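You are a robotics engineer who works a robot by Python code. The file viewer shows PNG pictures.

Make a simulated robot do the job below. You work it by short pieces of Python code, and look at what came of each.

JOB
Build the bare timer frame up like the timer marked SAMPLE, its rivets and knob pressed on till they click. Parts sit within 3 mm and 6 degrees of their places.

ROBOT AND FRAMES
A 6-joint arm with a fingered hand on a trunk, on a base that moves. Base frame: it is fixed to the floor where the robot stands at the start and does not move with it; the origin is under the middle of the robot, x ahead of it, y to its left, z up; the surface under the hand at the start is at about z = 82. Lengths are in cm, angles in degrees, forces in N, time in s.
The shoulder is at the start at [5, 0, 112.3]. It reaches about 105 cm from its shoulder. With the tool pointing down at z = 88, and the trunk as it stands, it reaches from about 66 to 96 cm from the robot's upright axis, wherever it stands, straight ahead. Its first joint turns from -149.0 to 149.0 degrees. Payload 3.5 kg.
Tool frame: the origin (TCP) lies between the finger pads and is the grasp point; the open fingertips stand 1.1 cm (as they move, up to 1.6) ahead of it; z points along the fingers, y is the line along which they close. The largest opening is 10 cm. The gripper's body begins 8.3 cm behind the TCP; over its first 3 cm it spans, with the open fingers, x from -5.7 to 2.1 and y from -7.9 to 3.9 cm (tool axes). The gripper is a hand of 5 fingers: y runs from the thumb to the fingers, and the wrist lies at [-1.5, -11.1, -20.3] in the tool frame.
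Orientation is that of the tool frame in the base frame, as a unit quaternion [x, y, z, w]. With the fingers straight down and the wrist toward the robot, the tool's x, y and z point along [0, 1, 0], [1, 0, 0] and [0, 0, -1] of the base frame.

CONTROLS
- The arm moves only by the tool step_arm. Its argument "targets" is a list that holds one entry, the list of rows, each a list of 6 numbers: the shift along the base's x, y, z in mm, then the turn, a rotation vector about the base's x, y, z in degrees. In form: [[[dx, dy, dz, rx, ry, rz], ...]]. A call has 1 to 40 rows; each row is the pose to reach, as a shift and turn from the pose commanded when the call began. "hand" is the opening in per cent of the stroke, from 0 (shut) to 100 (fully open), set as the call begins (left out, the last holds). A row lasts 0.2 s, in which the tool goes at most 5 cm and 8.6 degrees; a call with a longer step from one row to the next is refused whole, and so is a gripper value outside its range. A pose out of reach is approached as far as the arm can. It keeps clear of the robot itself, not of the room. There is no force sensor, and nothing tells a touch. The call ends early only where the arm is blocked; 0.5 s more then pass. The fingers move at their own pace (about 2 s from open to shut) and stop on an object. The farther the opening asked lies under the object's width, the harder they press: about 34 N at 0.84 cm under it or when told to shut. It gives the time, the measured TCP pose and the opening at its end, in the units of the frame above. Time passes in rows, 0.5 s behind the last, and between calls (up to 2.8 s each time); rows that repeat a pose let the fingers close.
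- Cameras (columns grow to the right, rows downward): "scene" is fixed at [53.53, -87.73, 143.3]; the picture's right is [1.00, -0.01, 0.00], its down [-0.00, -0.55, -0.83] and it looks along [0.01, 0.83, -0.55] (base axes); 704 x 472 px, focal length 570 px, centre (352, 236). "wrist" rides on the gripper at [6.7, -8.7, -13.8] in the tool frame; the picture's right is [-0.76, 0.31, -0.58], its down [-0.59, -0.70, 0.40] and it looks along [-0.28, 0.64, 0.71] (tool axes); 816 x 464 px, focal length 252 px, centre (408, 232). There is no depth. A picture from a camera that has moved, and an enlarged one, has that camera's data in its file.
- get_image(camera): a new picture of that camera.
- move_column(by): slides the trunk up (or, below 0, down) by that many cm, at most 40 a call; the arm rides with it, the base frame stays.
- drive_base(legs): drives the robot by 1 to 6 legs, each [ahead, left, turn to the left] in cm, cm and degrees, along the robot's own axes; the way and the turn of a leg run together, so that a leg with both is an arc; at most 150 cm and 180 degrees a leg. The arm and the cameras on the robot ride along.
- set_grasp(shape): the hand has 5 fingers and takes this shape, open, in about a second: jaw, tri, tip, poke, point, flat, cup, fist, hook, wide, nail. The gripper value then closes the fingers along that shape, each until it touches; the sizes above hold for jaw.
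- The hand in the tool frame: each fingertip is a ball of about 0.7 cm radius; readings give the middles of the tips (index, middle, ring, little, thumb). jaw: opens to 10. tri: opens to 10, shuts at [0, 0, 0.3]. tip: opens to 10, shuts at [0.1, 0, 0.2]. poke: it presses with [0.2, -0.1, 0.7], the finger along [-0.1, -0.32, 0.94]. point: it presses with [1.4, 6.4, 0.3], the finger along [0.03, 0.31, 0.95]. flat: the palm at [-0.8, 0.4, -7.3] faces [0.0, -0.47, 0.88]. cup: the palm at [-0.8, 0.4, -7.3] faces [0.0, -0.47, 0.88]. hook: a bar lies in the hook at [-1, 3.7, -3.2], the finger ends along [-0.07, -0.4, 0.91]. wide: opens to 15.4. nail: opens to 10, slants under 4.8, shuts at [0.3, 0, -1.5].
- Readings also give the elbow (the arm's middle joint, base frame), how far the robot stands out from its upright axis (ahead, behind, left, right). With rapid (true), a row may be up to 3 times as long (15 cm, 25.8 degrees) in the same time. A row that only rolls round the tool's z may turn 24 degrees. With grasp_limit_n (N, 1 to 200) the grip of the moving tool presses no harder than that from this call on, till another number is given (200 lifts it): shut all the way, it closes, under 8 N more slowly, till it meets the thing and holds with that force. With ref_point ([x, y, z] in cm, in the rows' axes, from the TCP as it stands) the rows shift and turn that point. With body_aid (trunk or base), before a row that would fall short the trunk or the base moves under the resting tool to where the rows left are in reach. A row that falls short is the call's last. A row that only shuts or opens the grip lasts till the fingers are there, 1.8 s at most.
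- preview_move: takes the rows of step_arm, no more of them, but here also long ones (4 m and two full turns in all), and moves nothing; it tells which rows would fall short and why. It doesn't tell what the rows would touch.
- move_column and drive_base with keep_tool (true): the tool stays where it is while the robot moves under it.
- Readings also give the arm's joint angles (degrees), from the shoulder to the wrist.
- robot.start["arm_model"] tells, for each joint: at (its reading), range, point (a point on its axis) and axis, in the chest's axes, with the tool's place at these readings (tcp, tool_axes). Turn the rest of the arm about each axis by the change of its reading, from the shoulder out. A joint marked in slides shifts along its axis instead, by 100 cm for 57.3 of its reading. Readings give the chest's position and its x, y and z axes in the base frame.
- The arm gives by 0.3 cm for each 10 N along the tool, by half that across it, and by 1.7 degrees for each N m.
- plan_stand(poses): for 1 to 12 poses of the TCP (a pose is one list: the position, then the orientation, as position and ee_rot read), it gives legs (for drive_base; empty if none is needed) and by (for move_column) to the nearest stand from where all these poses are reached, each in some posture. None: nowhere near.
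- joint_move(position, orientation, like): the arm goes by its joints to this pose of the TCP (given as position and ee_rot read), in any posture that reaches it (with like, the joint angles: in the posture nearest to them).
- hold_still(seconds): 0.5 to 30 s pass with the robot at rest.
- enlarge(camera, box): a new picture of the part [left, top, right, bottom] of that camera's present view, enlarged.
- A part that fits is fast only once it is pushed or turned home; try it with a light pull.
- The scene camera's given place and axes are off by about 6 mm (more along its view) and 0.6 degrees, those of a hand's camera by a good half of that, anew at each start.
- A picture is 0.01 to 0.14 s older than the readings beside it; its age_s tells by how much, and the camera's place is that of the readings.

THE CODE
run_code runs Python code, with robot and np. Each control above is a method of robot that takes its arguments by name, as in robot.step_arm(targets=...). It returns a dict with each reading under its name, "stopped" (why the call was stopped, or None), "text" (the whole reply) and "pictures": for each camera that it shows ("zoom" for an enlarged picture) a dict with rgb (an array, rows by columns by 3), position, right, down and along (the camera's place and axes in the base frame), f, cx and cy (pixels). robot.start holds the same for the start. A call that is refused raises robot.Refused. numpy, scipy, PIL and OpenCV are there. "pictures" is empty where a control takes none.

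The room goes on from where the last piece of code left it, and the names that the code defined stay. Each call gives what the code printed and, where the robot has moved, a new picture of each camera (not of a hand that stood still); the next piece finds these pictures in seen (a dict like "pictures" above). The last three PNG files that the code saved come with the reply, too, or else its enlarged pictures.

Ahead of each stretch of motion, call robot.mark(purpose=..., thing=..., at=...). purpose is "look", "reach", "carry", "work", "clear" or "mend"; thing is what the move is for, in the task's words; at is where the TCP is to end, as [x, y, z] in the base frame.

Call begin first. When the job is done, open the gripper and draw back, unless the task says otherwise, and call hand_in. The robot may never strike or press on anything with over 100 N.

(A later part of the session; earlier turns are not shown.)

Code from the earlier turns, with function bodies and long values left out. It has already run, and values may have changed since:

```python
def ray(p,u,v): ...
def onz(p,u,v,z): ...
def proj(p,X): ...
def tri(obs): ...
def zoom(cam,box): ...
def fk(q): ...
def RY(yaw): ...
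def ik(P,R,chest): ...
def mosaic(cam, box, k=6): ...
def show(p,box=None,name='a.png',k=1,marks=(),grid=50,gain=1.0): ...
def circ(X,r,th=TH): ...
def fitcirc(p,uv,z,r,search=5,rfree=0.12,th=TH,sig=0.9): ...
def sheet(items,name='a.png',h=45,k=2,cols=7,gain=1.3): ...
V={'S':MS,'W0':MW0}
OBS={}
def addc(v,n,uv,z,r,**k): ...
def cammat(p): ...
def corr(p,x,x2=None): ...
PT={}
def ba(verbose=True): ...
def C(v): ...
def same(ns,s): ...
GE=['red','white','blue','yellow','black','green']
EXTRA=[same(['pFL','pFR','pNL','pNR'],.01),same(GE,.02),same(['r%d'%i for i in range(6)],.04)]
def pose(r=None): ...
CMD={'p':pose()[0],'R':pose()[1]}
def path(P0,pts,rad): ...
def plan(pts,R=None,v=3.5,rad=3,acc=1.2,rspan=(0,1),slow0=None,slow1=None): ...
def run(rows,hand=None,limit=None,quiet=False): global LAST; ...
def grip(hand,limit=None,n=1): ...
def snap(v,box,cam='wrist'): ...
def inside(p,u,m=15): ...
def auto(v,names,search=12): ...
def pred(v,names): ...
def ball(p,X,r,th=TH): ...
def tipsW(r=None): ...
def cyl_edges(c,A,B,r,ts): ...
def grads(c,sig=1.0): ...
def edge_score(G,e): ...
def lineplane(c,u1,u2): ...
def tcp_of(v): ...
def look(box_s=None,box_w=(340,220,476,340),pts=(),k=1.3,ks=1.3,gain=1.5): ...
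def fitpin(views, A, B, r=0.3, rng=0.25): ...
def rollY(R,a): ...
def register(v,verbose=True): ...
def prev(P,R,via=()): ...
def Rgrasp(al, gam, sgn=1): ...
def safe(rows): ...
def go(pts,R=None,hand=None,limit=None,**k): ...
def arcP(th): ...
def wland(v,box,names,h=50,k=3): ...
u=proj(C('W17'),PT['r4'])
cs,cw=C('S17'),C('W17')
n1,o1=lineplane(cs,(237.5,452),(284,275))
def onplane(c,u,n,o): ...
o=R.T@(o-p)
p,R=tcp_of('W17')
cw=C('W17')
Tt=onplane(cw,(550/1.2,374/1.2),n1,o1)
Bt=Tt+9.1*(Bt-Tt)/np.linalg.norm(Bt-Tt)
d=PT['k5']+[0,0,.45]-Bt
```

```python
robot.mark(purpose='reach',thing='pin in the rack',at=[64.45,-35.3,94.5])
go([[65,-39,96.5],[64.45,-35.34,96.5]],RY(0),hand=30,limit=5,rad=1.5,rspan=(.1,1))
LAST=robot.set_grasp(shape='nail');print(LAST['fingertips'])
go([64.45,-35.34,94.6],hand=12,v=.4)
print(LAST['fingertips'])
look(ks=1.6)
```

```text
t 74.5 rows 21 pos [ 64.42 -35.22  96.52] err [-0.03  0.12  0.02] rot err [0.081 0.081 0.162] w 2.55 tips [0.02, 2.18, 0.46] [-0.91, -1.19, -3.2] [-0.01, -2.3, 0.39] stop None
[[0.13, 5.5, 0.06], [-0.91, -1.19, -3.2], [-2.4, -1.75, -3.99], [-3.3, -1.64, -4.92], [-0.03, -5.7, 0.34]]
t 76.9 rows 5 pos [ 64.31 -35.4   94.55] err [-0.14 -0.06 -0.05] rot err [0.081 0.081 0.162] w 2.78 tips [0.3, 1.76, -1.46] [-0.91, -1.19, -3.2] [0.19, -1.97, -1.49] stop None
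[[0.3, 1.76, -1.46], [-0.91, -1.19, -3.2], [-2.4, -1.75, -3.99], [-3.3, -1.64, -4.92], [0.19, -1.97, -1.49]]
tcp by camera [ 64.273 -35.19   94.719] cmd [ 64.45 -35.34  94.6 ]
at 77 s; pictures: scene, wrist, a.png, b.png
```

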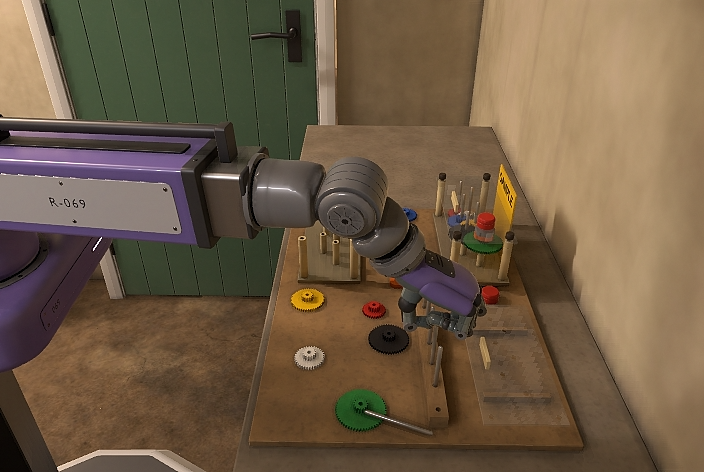

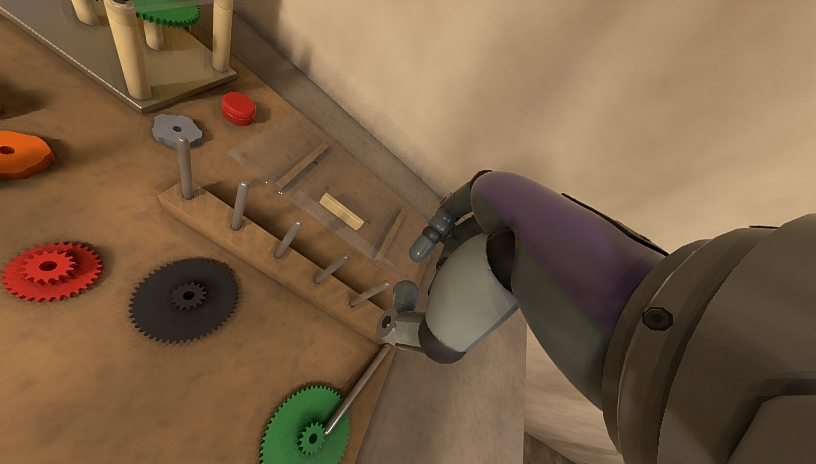

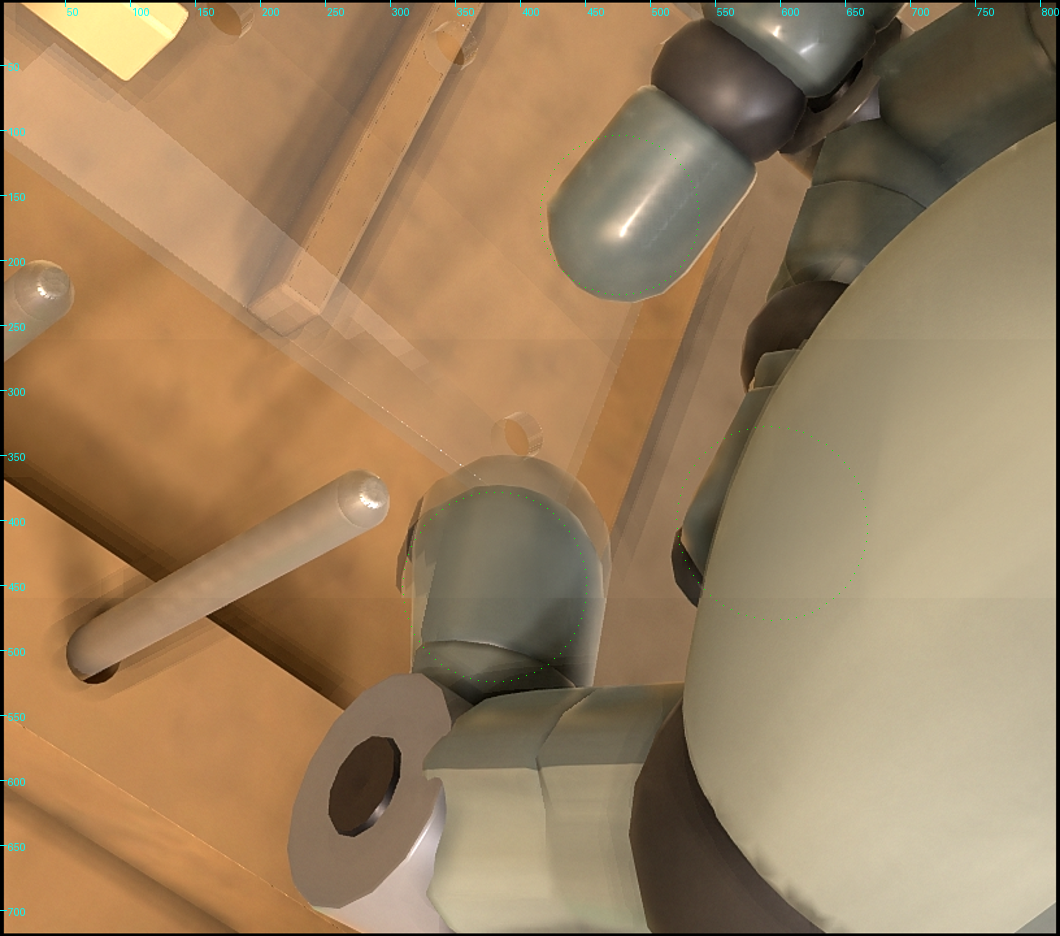

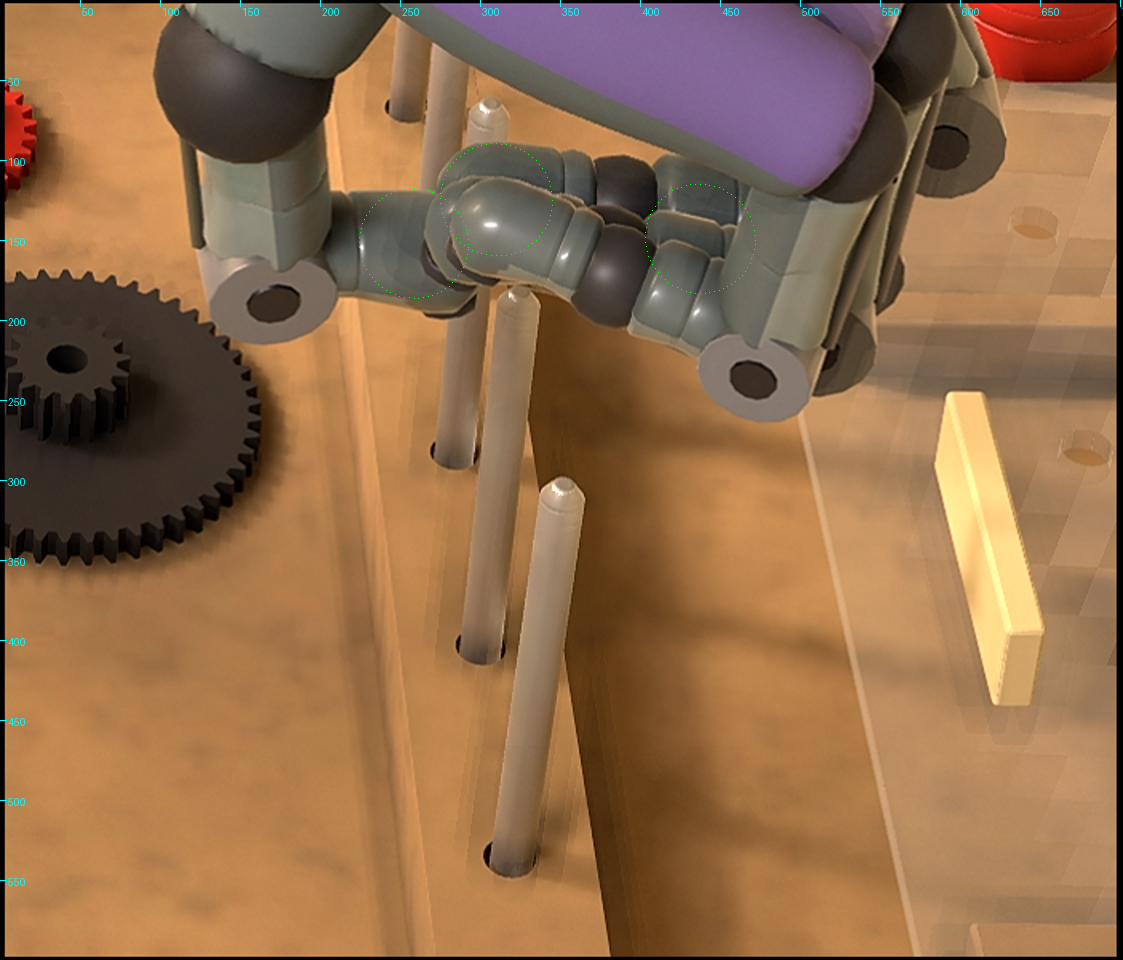

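```python
snap('tmp',[360,220,476,340]);show(V['tmp'],None,'a.png',k=1.3,gain=1.6)
snap('tmps',[395,295,512,373],'scene');show(V['tmps'],[0,40,560,330],'b.png',k=2.3,gain=1.7)
```

```text
at 77 s; pictures: a.png, b.png
```

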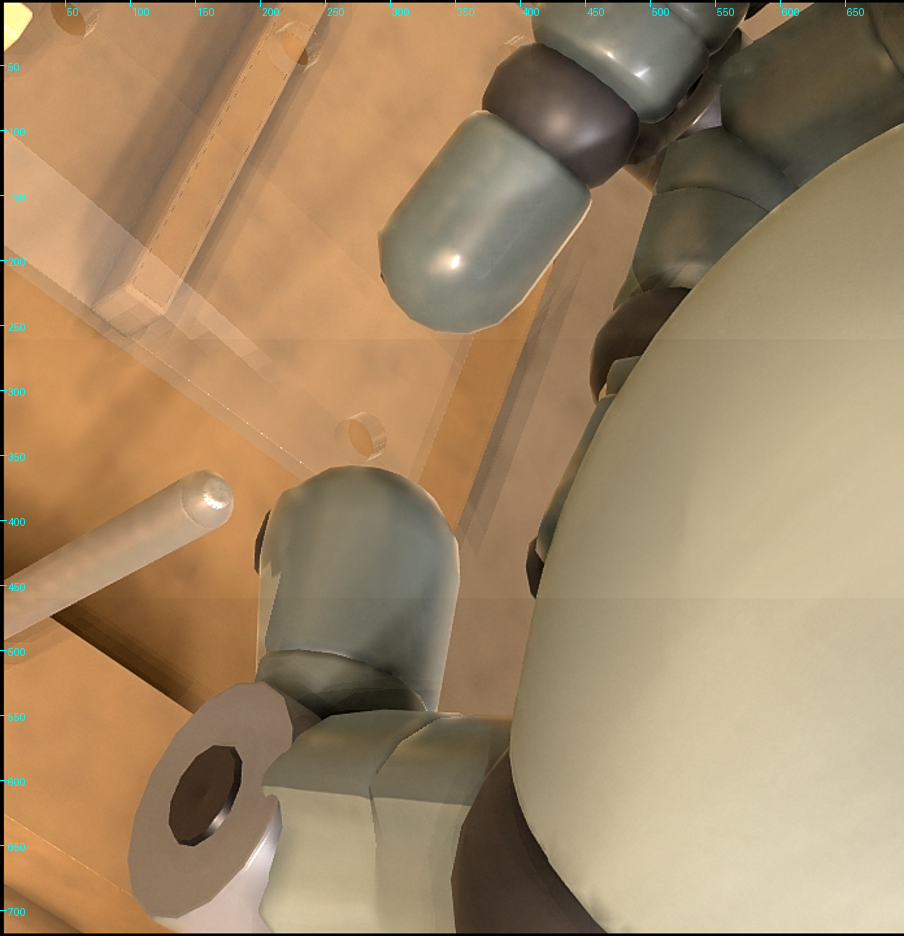

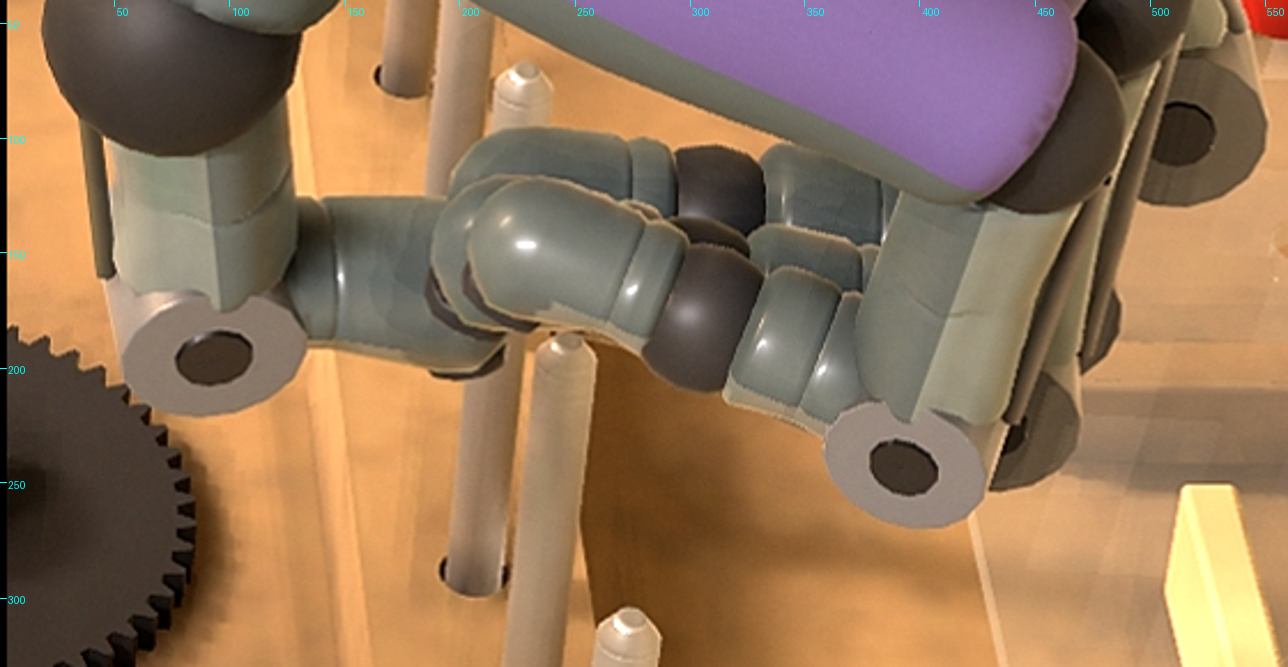

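```python
wland('W18',[0,100,476,464],['r4','r3','r2','r1','r0'],h=40,k=3)
it=auto('W18',['black','red','grey','green'],search=25);sheet(it,'a.png',h=60,k=1.5);register('W18')
p,R=tcp_of('W18');cw=C('W18');cs=C('tmps')
for nm,u in [('index',(355+2160,190+720)),('thumb',(275+2160,437+720))]:
    o,d=ray(cw,*u);o=R.T@(o-p);d=R.T@d;print(nm,o+d*(-1.5-o[2])/d[2])
for nm,u in [('nail tip',(218,194)),('nail back',(187,202)),('IP',(93,195)),('thumb top',(170,125))]:
    o,d=ray(cs,*u);o=R.T@(o-p);d=R.T@d;print(nm,[o+d*(x-o[0])/d[0] for x in (.2,-.2,-.8)])
```

```text
W18 VN [-0.013 -0.003 -0.054  0.03  -0.069 -0.074] res {'black': 0.3, 'red': 0.4, 'grey': 0.9, 'green': 0.5} tcp [ 64.297 -35.261  94.647] tcp-cmd [-0.153  0.079  0.047] rot [-0.043  0.159  0.052]
index [ 0.227  1.422 -1.5  ]
thumb [ 0.099 -1.758 -1.5  ]
nail tip [array([ 0.2  , -1.154, -0.622]), array([-0.2  , -1.234, -0.987]), array([-0.8  , -1.354, -1.534])]
nail back [array([ 0.2  , -1.784, -0.401]), array([-0.2  , -1.859, -0.768]), array([-0.8  , -1.972, -1.317])]
IP [array([ 0.2  , -3.759, -0.602]), array([-0.2  , -3.82 , -0.967]), array([-0.8  , -3.911, -1.514])]
thumb top [array([ 0.2  , -2.296, -2.517]), array([-0.2  , -2.367, -2.868]), array([-0.8  , -2.475, -3.394])]
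at 77 s; pictures: c.png, a.png
```

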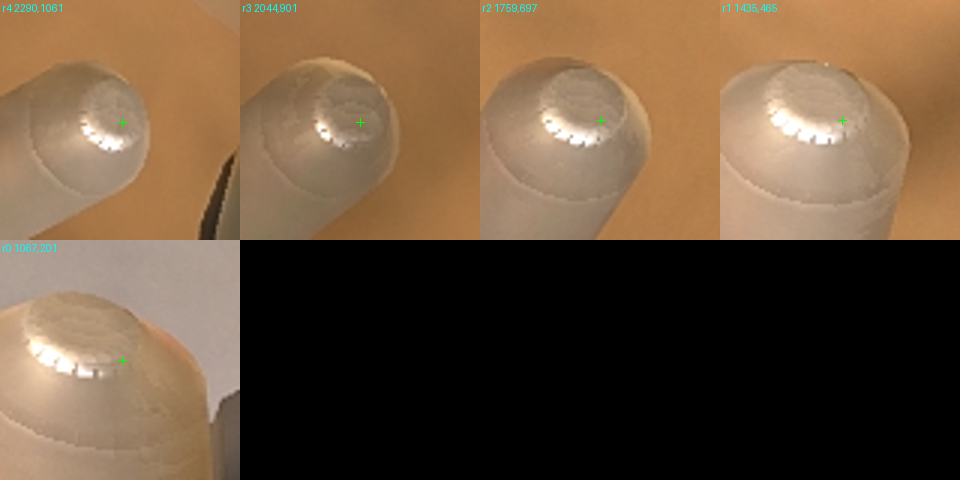

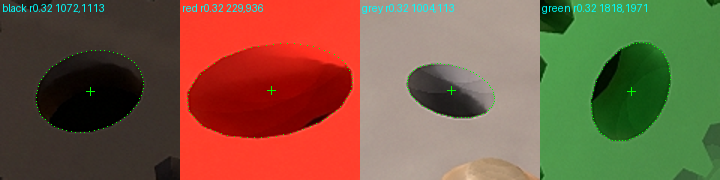

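```python
for n,o,u in zip(['r4','r3','r2','r1','r0'],[(2290,1061),(2044,901),(1759,697),(1435,465),(1067,201)],[(115,111),(116,107),(104,98),(98,95),(85,83)]): OBS['W18',n]=np.array(o)+np.array(u)/3
register('W18');p,R=tcp_of('W18');CMD['p']=p.copy();CMD['R']=R.copy()
Pp=PT['r4']-RY(0)@[.2,-.1,-2.3];print(PT['r4'],Pp)
robot.mark(purpose='reach',thing='pin in the rack',at=Pp.round(2).tolist())
go([Pp+[0,0,3],Pp],RY(0),v=1.2,rad=.5,rspan=(0,.4))
snap('tmp',[360,220,476,340]);c=C('tmp');show(c,None,'a.png',k=1.2,gain=1.6)
grip(0,limit=5)
snap('tmp',[360,220,476,340]);c=C('tmp');show(c,None,'b.png',k=1.2,gain=1.6)
snap('tmps',[390,320,507,410],'scene');show(V['tmps'],None,'c.png',k=1.5,gain=1.7)
```

```text
W18 VN [ 0.016 -0.014 -0.052  0.022 -0.081 -0.104] res {'black': 0.5, 'red': 1.4, 'grey': 1.4, 'green': 0.6, 'r4': 1.1, 'r3': 1.9, 'r2': 1.0, 'r1': 0.4, 'r0': 1.7} tcp [ 64.293 -35.266  94.616] tcp-cmd [-0.157  0.074  0.016] rot [-0.014  0.147  0.055]
[ 64.534 -35.41   92.327] [ 64.634 -35.61   90.027]
t 78.9 rows 5 pos [ 64.71 -35.61  89.8 ] err [ 0.076  0.    -0.227] rot err [0.081 0.081 0.162] w 1.22 tips [0.39, 1.47, -1.49] [-0.91, -1.06, -3.21] [0.21, -1.39, -1.47] stop None
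t 80.3 rows 1 pos [ 64.7  -35.62  89.81] err [ 0.066 -0.01  -0.217] rot err [0.081 0.081 0.162] w 0.19 tips [0.46, 0.71, -1.58] [-0.81, -1.47, -3.91] [0.31, -1.04, -1.61] stop None
at 80 s; pictures: scene, wrist, a.png, b.png, c.png
```

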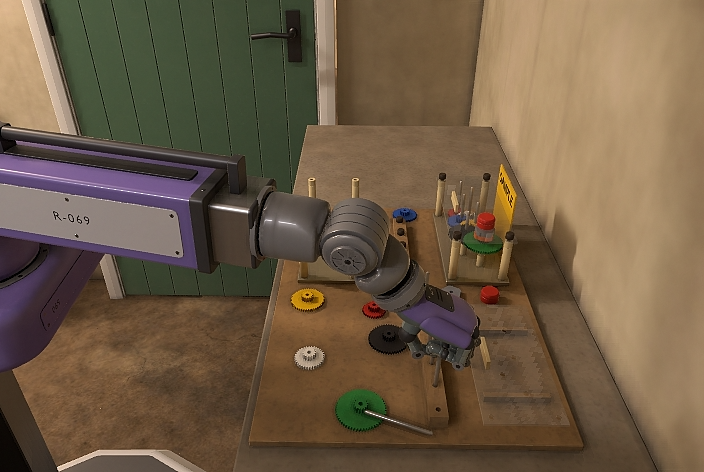

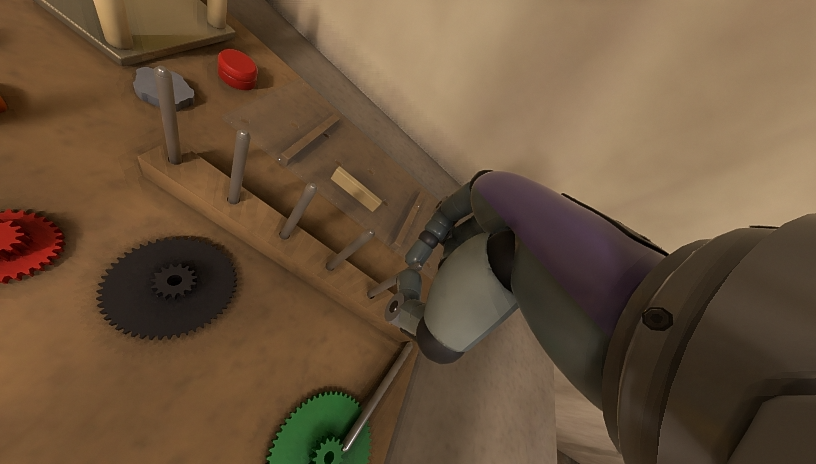

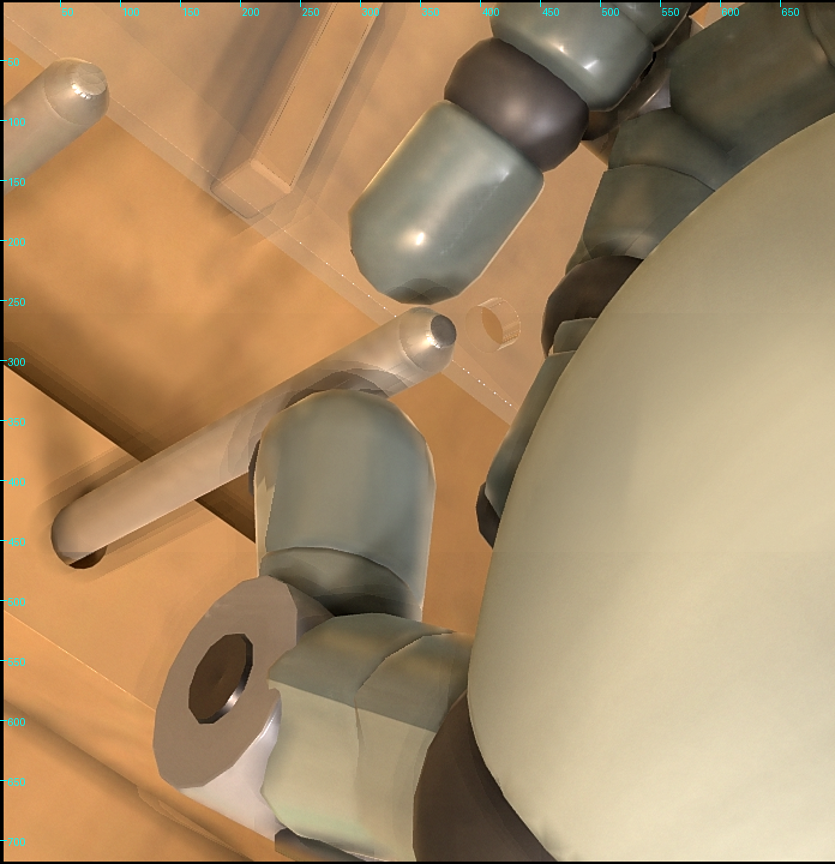

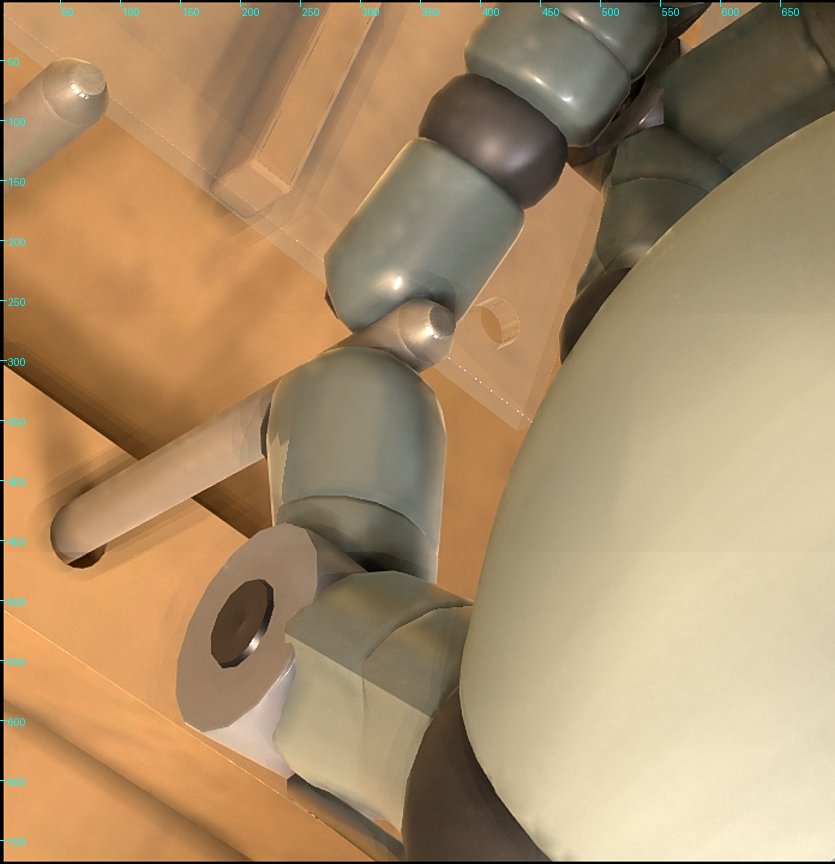

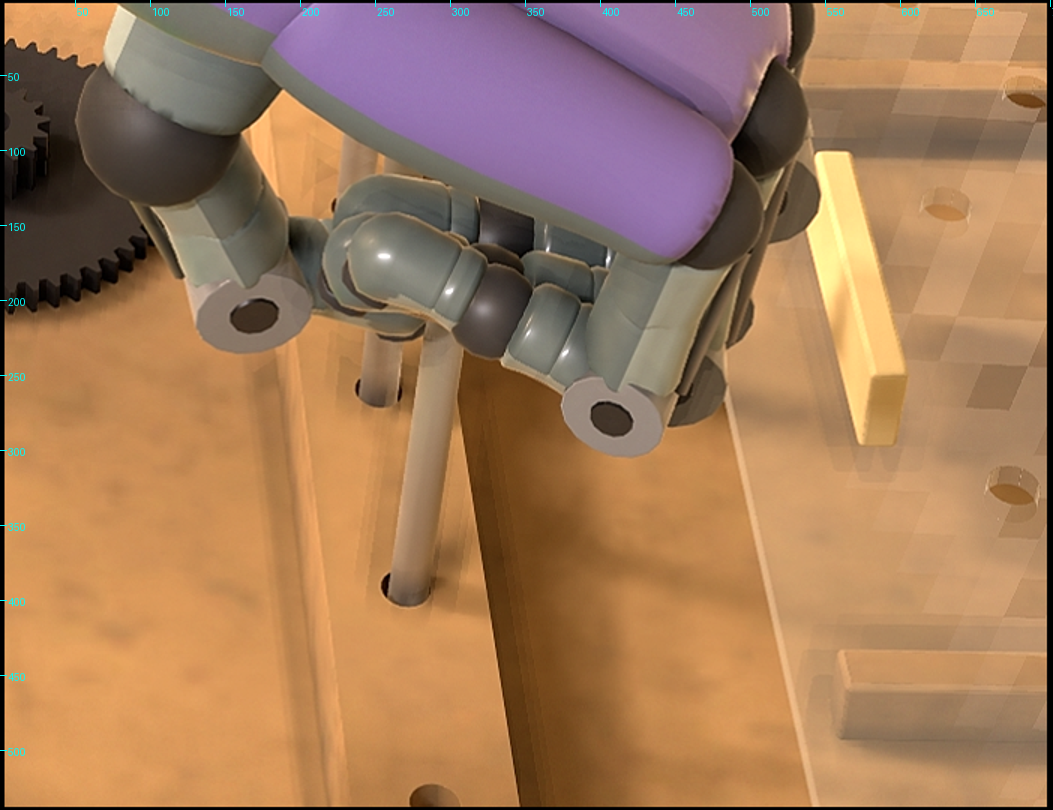

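```python
robot.mark(purpose='carry',thing='pin',at=[49.0,8.7,93.0])
run([[0,0,z,0,0,0] for z in (1,2,3.5,5,6.5,8,9,10)])
snap('tmp',[360,220,476,340]);c=C('tmp');show(c,None,'b.png',k=1.2,gain=1.6)
snap('tmps',[390,320,507,410],'scene');show(V['tmps'],None,'c.png',k=1.5,gain=1.7)
```

```text
t 82.1 rows 8 pos [ 64.8  -35.6   90.82] err [ 0.166  0.01  -0.207] rot err [0.081 0.081 0.162] w 0.08 tips [0.38, 0.69, -1.6] [-0.78, -1.47, -4.68] [0.32, -1.0, -1.5] stop None
at 82 s; pictures: scene, wrist, b.png, c.png
```

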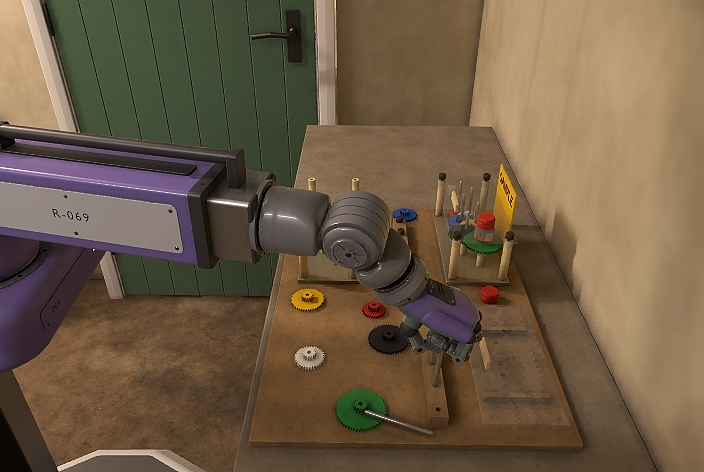

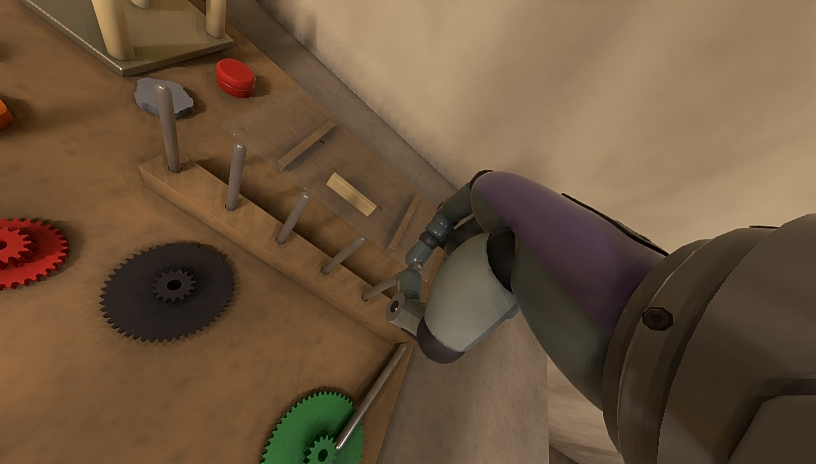

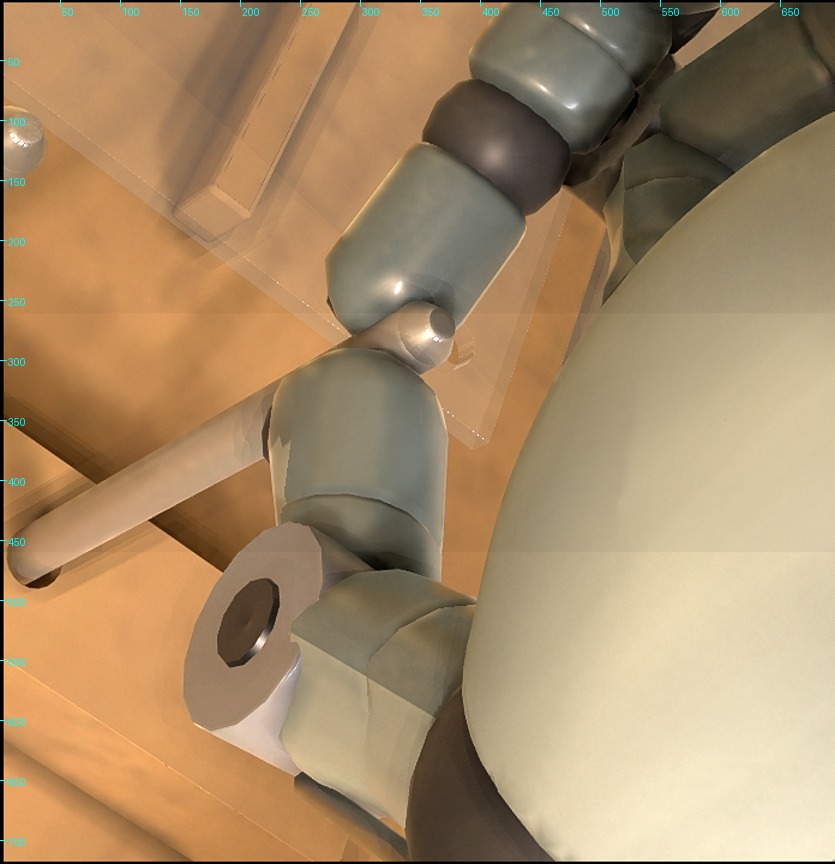

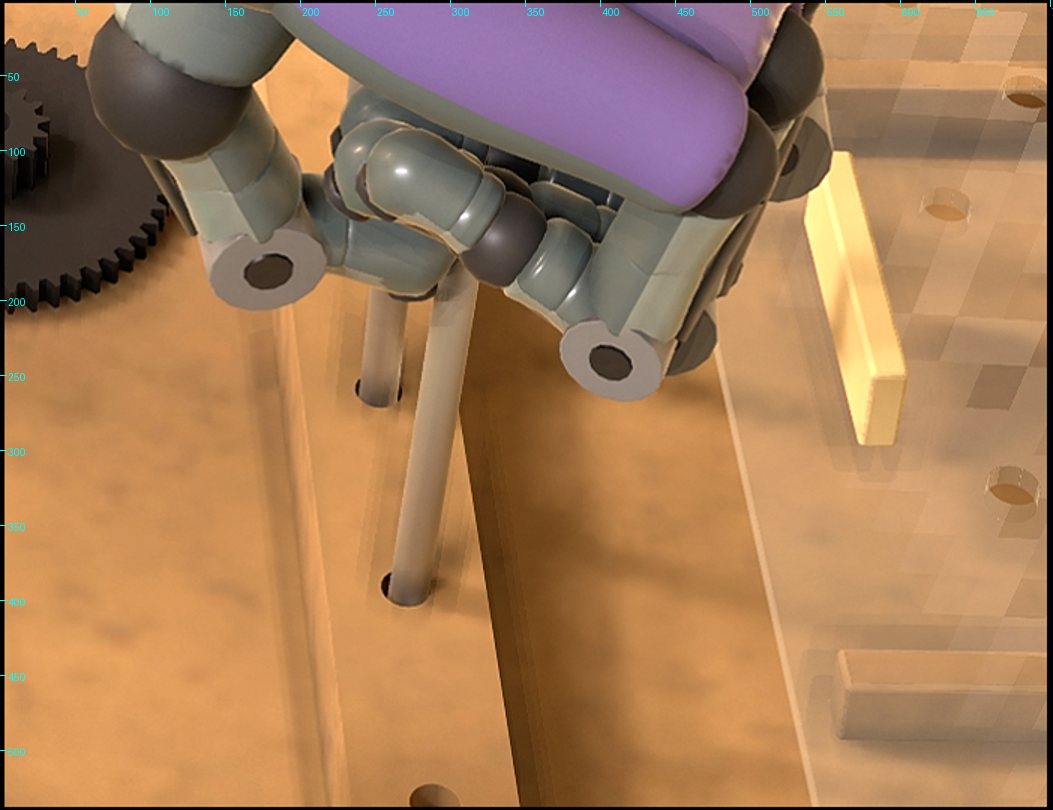

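```python
LAST=robot.hold_still(seconds=3);print(LAST['time_s'],LAST['grip_width'],LAST['fingertips'])
snap('tmp',[360,220,476,340]);c=C('tmp');show(c,None,'b.png',k=1.2,gain=1.6)
snap('tmps',[390,320,507,410],'scene');show(V['tmps'],None,'c.png',k=1.5,gain=1.7)
```

```text
85.1 0.08 [[0.38, 0.69, -1.6], [-0.78, -1.47, -4.68], [-2.28, -1.77, -5.31], [-3.24, -1.63, -6.06], [0.32, -1.0, -1.5]]
at 85 s; pictures: scene, wrist, b.png, c.png
```

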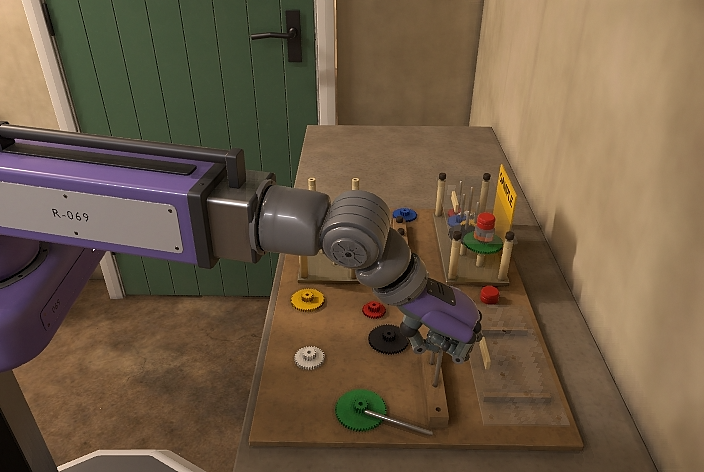

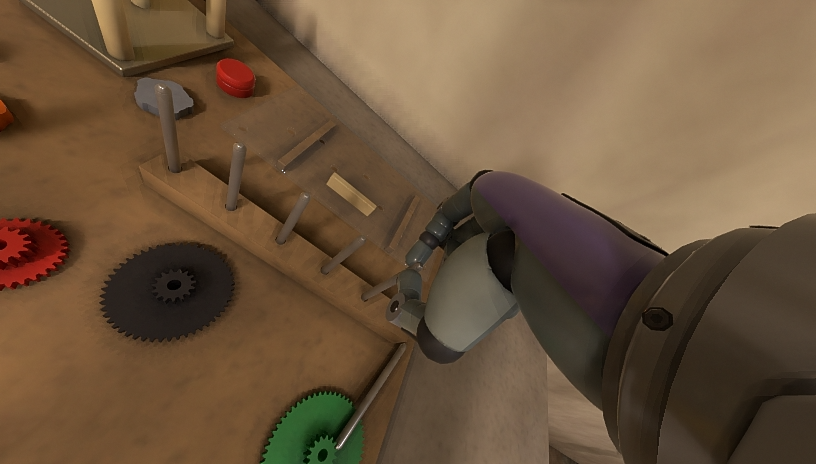

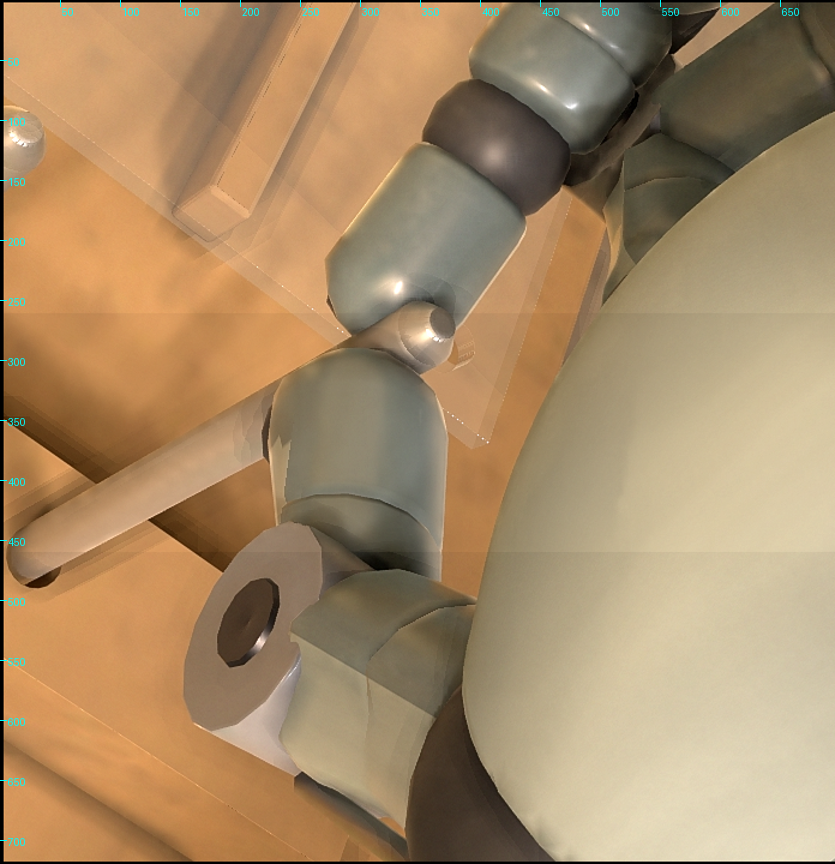

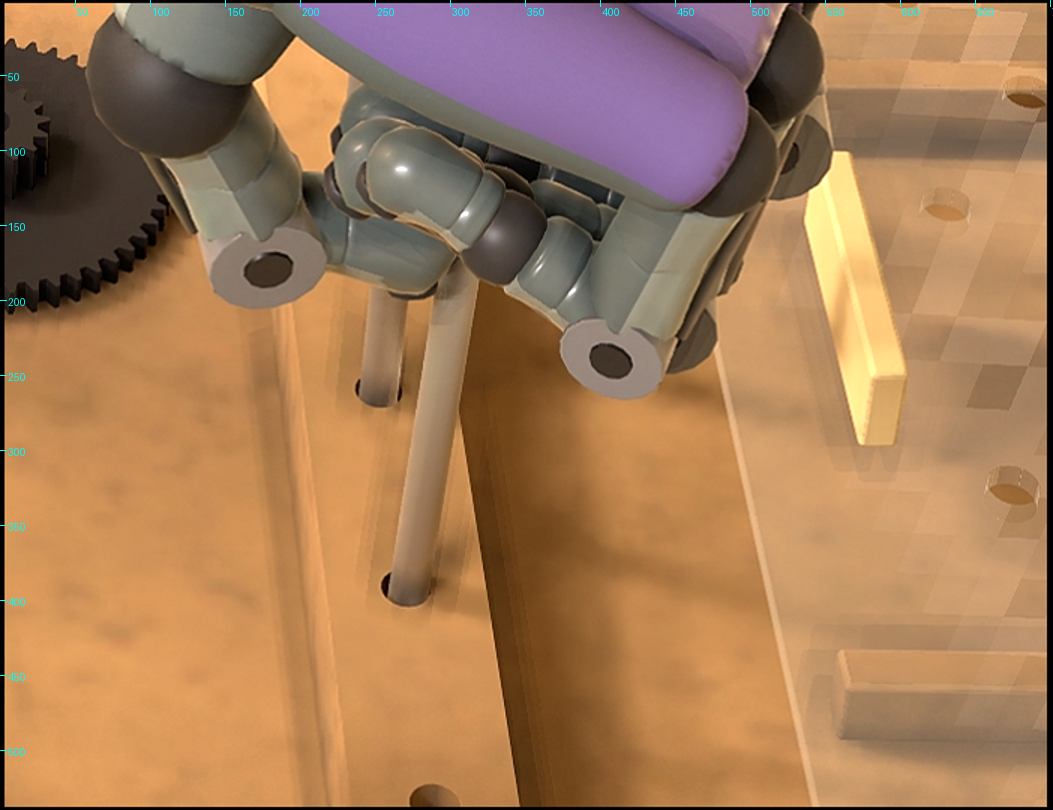

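```python
robot.mark(purpose='carry',thing='pin',at=[49.0,8.5,93.5])
go(CMD['p']+[0,0,10],v=2.5,slow0=(1.5,.8))
snap('tmp',[360,220,476,340]);c=C('tmp');show(c,None,'b.png',k=1.0,gain=1.6)
```

```text
t 87.0 rows 7 pos [ 64.68 -35.67 101.  ] err [ 0.046 -0.06  -0.027] rot err [0.081 0.081 0.162] w 0.07 tips [0.38, 0.69, -1.6] [-0.78, -1.47, -4.68] [0.32, -1.0, -1.5] stop None
at 87 s; pictures: scene, wrist, b.png
```

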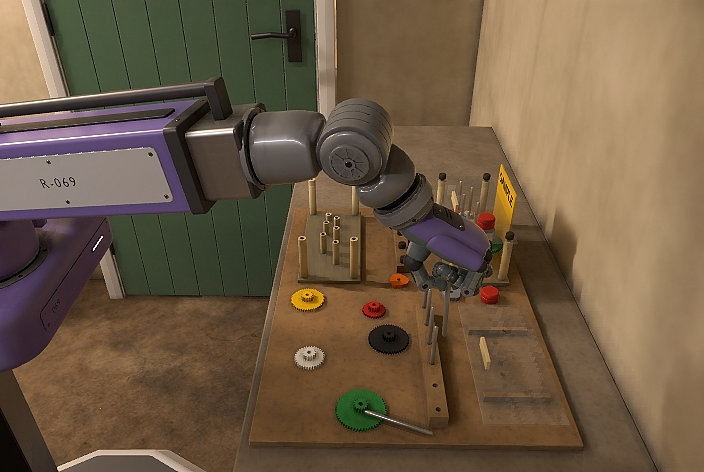

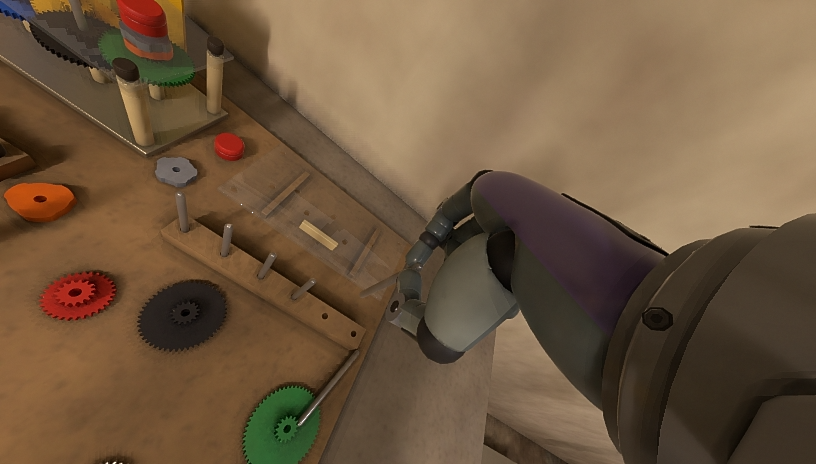

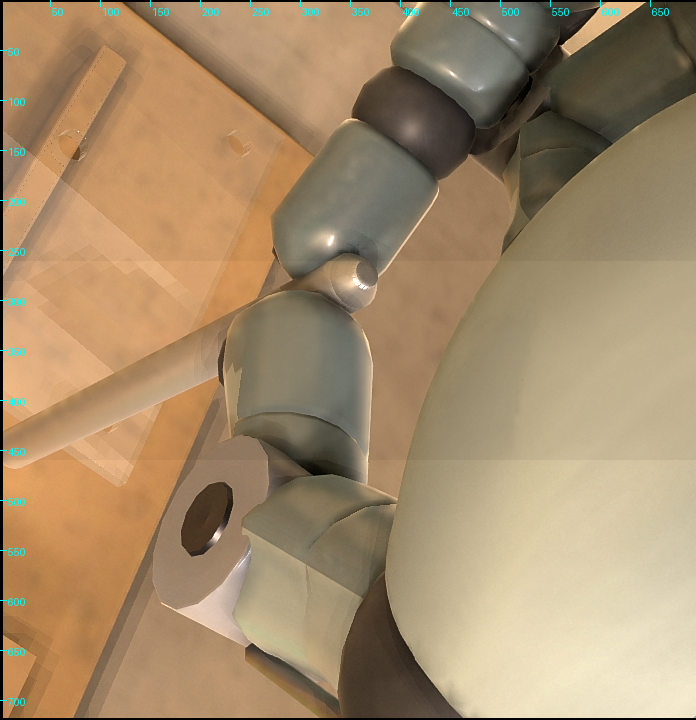

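```python
robot.mark(purpose='carry',thing='pin',at=[49.0,8.5,94.5])
LAST=robot.drive_base(legs=[[-17.7,16,0]]);print(LAST['text'])
snap('W19',[0,0,476,464])
it=auto('W19',['pNL','pNR','b6','yellow','red','black','orange','white','grey'],search=25);sheet(it,'a.png',h=70,k=1.2)
CMD['p'],CMD['R']=pose();register('W19')
```

```text
time_s: 89.0
position: [47.08, -19.59, 100.9]
ee_rot: [0.706, 0.708, 0.0, -0.001]
grip_width: 0.09
shape: nail
fingertips: [[0.46, 0.71, -1.61], [-0.78, -1.47, -4.68], [-2.31, -1.92, -5.25], [-3.24, -1.63, -6.06], [0.29, -0.9, -1.61]]
joint angles: [12.5, 100.0, 0.0, 2.1, 8.5, -64.1, -14.0]
elbow: [26.14, -19.18, 119.71]
trunk travel left (down, up): [-61.8, 9.2]
robot x, y, heading: [-18.76, -9.62, -0.2]
stands out: [71.0, 33.8, 31.0, 31.0]
chest position: [-18.62, -10.03, 112.22]
chest axes: [[1.0, -0.0031, -0.0006], [0.0031, 1.0, -0.0005], [0.0006, 0.0004, 1.0]]
W19 VN [ 0.01   0.01   0.026  0.026 -0.178  0.014] res {'pNL': 3.2, 'pNR': 0.8, 'b6': 1.4, 'yellow': 0.8, 'red': 0.6, 'black': 0.5, 'orange': 0.2, 'white': 0.4, 'grey': 0.3} tcp [ 47.04  -19.574 100.941] tcp-cmd [-0.04   0.016  0.041] rot [-0.051  0.048 -0.118]
at 89 s; pictures: scene, wrist, a.png
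```

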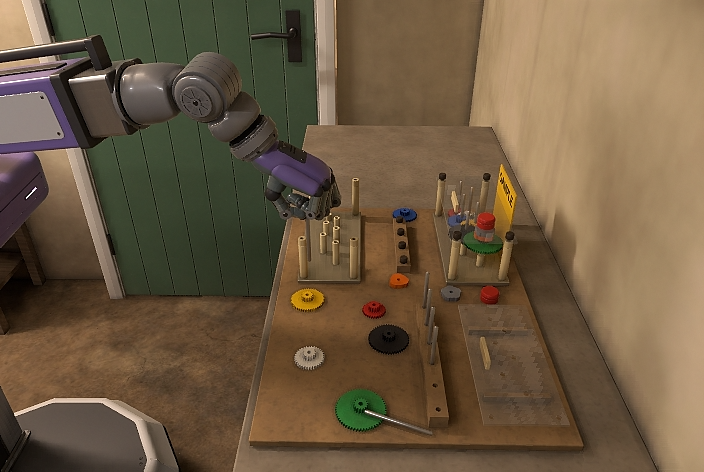

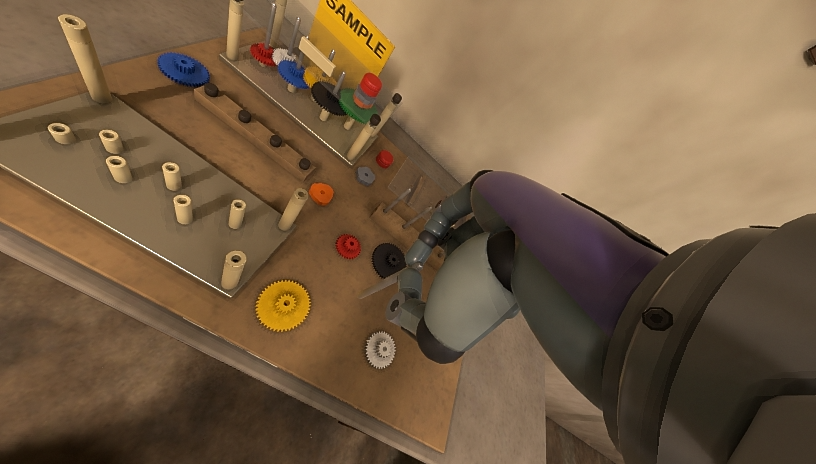

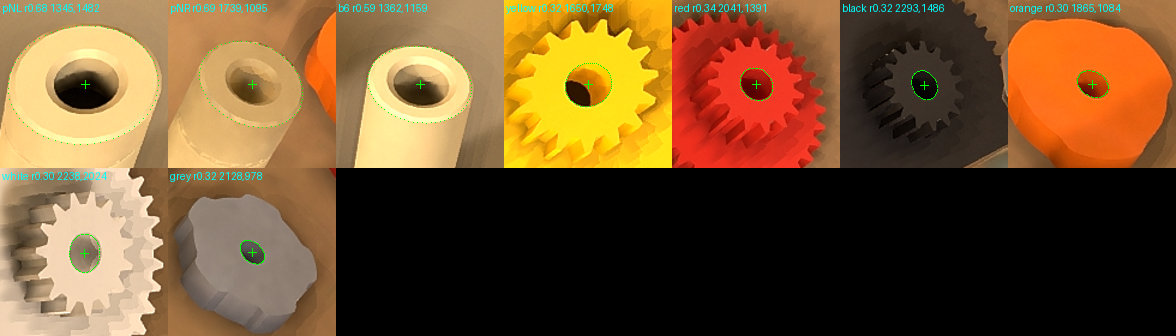

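```python
cS=C('S')
for i,z in zip(range(1,6),[85.5,86.14,86.78,87.42,88.06]): PT['b%d'%i]=onz(cS,*OBS['S','b%d'%i],z)
it=auto('W19',['b1','b2','b3','b4','b5','pFR','blue'],search=20);sheet(it,'a.png',h=85,k=1.0)
EXTRA.append(lambda P:np.diff([P['b%d'%i][2] for i in range(1,7)],2)/.01)
ba()
for n in ['b%d'%i for i in range(1,7)]+['pNL','pNR','pFL','pFR']+GE+['orange','grey']: print(n,PT[n])
show(V['W19'],[1250,0,2480,1050],'b.png',k=1.1,gain=1.3,grid=100)
```

```text
S [ 0.196  0.101 -0.074 -0.856 -0.211 -0.856] [0.047 0.106 0.086 0.119 0.079 0.131] 
W [-0.409 -0.143 -0.081  0.055  0.095 -0.187] [0.085 0.075 0.092 0.058 0.051 0.06 ]
S n 24 rms 0.28  []
W0 n 16 rms 0.59 [ 0.08   0.022 -0.052 -0.038  0.069  0.049] []
W1 n 14 rms 0.67 [ 0.031  0.028  0.024  0.038  0.024 -0.013] []
S1 n 2 rms 0.45  []
W2 n 8 rms 0.81 [ 0.03   0.006 -0.036 -0.026  0.042  0.017] []
W3 n 9 rms 0.63 [-0.035 -0.022 -0.038 -0.073  0.072 -0.106] []
S3 n 1 rms 0.40  []
W4 n 10 rms 0.81 [-0.007 -0.011  0.155  0.017  0.09  -0.053] []
S4 n 2 rms 0.19  []
W5 n 3 rms 0.34 [-0.02   0.006  0.044  0.099  0.072 -0.162] []
W6 n 12 rms 0.65 [-0.068  0.033 -0.039  0.067 -0.076  0.129] []
W7 n 2 rms 0.12 [-0.013 -0.019  0.004  0.05  -0.059 -0.041] []
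W8 n 2 rms 0.09 [ 0.008  0.006 -0.011  0.015  0.08   0.033] []
W9 n 4 rms 0.24 [-0.003 -0.013  0.003  0.017 -0.003 -0.104] []
S9 n 1 rms 0.02  []
W10 n 3 rms 0.35 [ 0.015  0.004 -0.015  0.032  0.016 -0.02 ] []
W11 n 2 rms 0.10 [ 0.011  0.007 -0.027 -0.029  0.132  0.027] []
S11 n 1 rms 0.04  []
W12 n 2 rms 0.08 [-0.003  0.02   0.004 -0.081 -0.052  0.061] []
W13 n 2 rms 0.28 [-0.018  0.014 -0.001 -0.023 -0.035  0.086] []
W15 n 2 rms 0.23 [ 0.008  0.024  0.02  -0.028 -0.029  0.064] []
W16 n 2 rms 0.15 [-0.015  0.01  -0.017 -0.029  0.005  0.082] []
W17 n 3 rms 0.44 [-0.022  0.014  0.007 -0.072  0.025  0.1  ] []
W18 n 9 rms 0.59 [ 0.007 -0.027 -0.047  0.017 -0.045 -0.125] []
W19 n 16 rms 0.40 [-0.024  0.009  0.024  0.004 -0.082 -0.   ] []
b1 [49.013  8.8   85.393]
b2 [50.658  6.299 86.038]
b3 [48.694  3.655 86.683]
b4 [50.694  0.692 87.329]
b5 [48.358 -2.462 87.974]
b6 [50.682 -5.944 88.619]
pNL [45.213 -9.671 91.871]
pNR [53.807 -9.881 91.875]
pFL [45.743 11.288 91.874]
pFR [54.371 11.095 91.876]
red [ 56.967 -18.041  84.602]
white [ 47.128 -28.54   84.596]
blue [64.463 11.568 84.598]
yellow [ 46.11  -15.41   84.602]
black [ 58.921 -24.705  84.599]
green [ 54.393 -37.986  84.597]
orange [ 61.512 -10.692  84.005]
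grey [ 70.004 -14.121  84.004]
at 89 s; pictures: a.png, b.png
```

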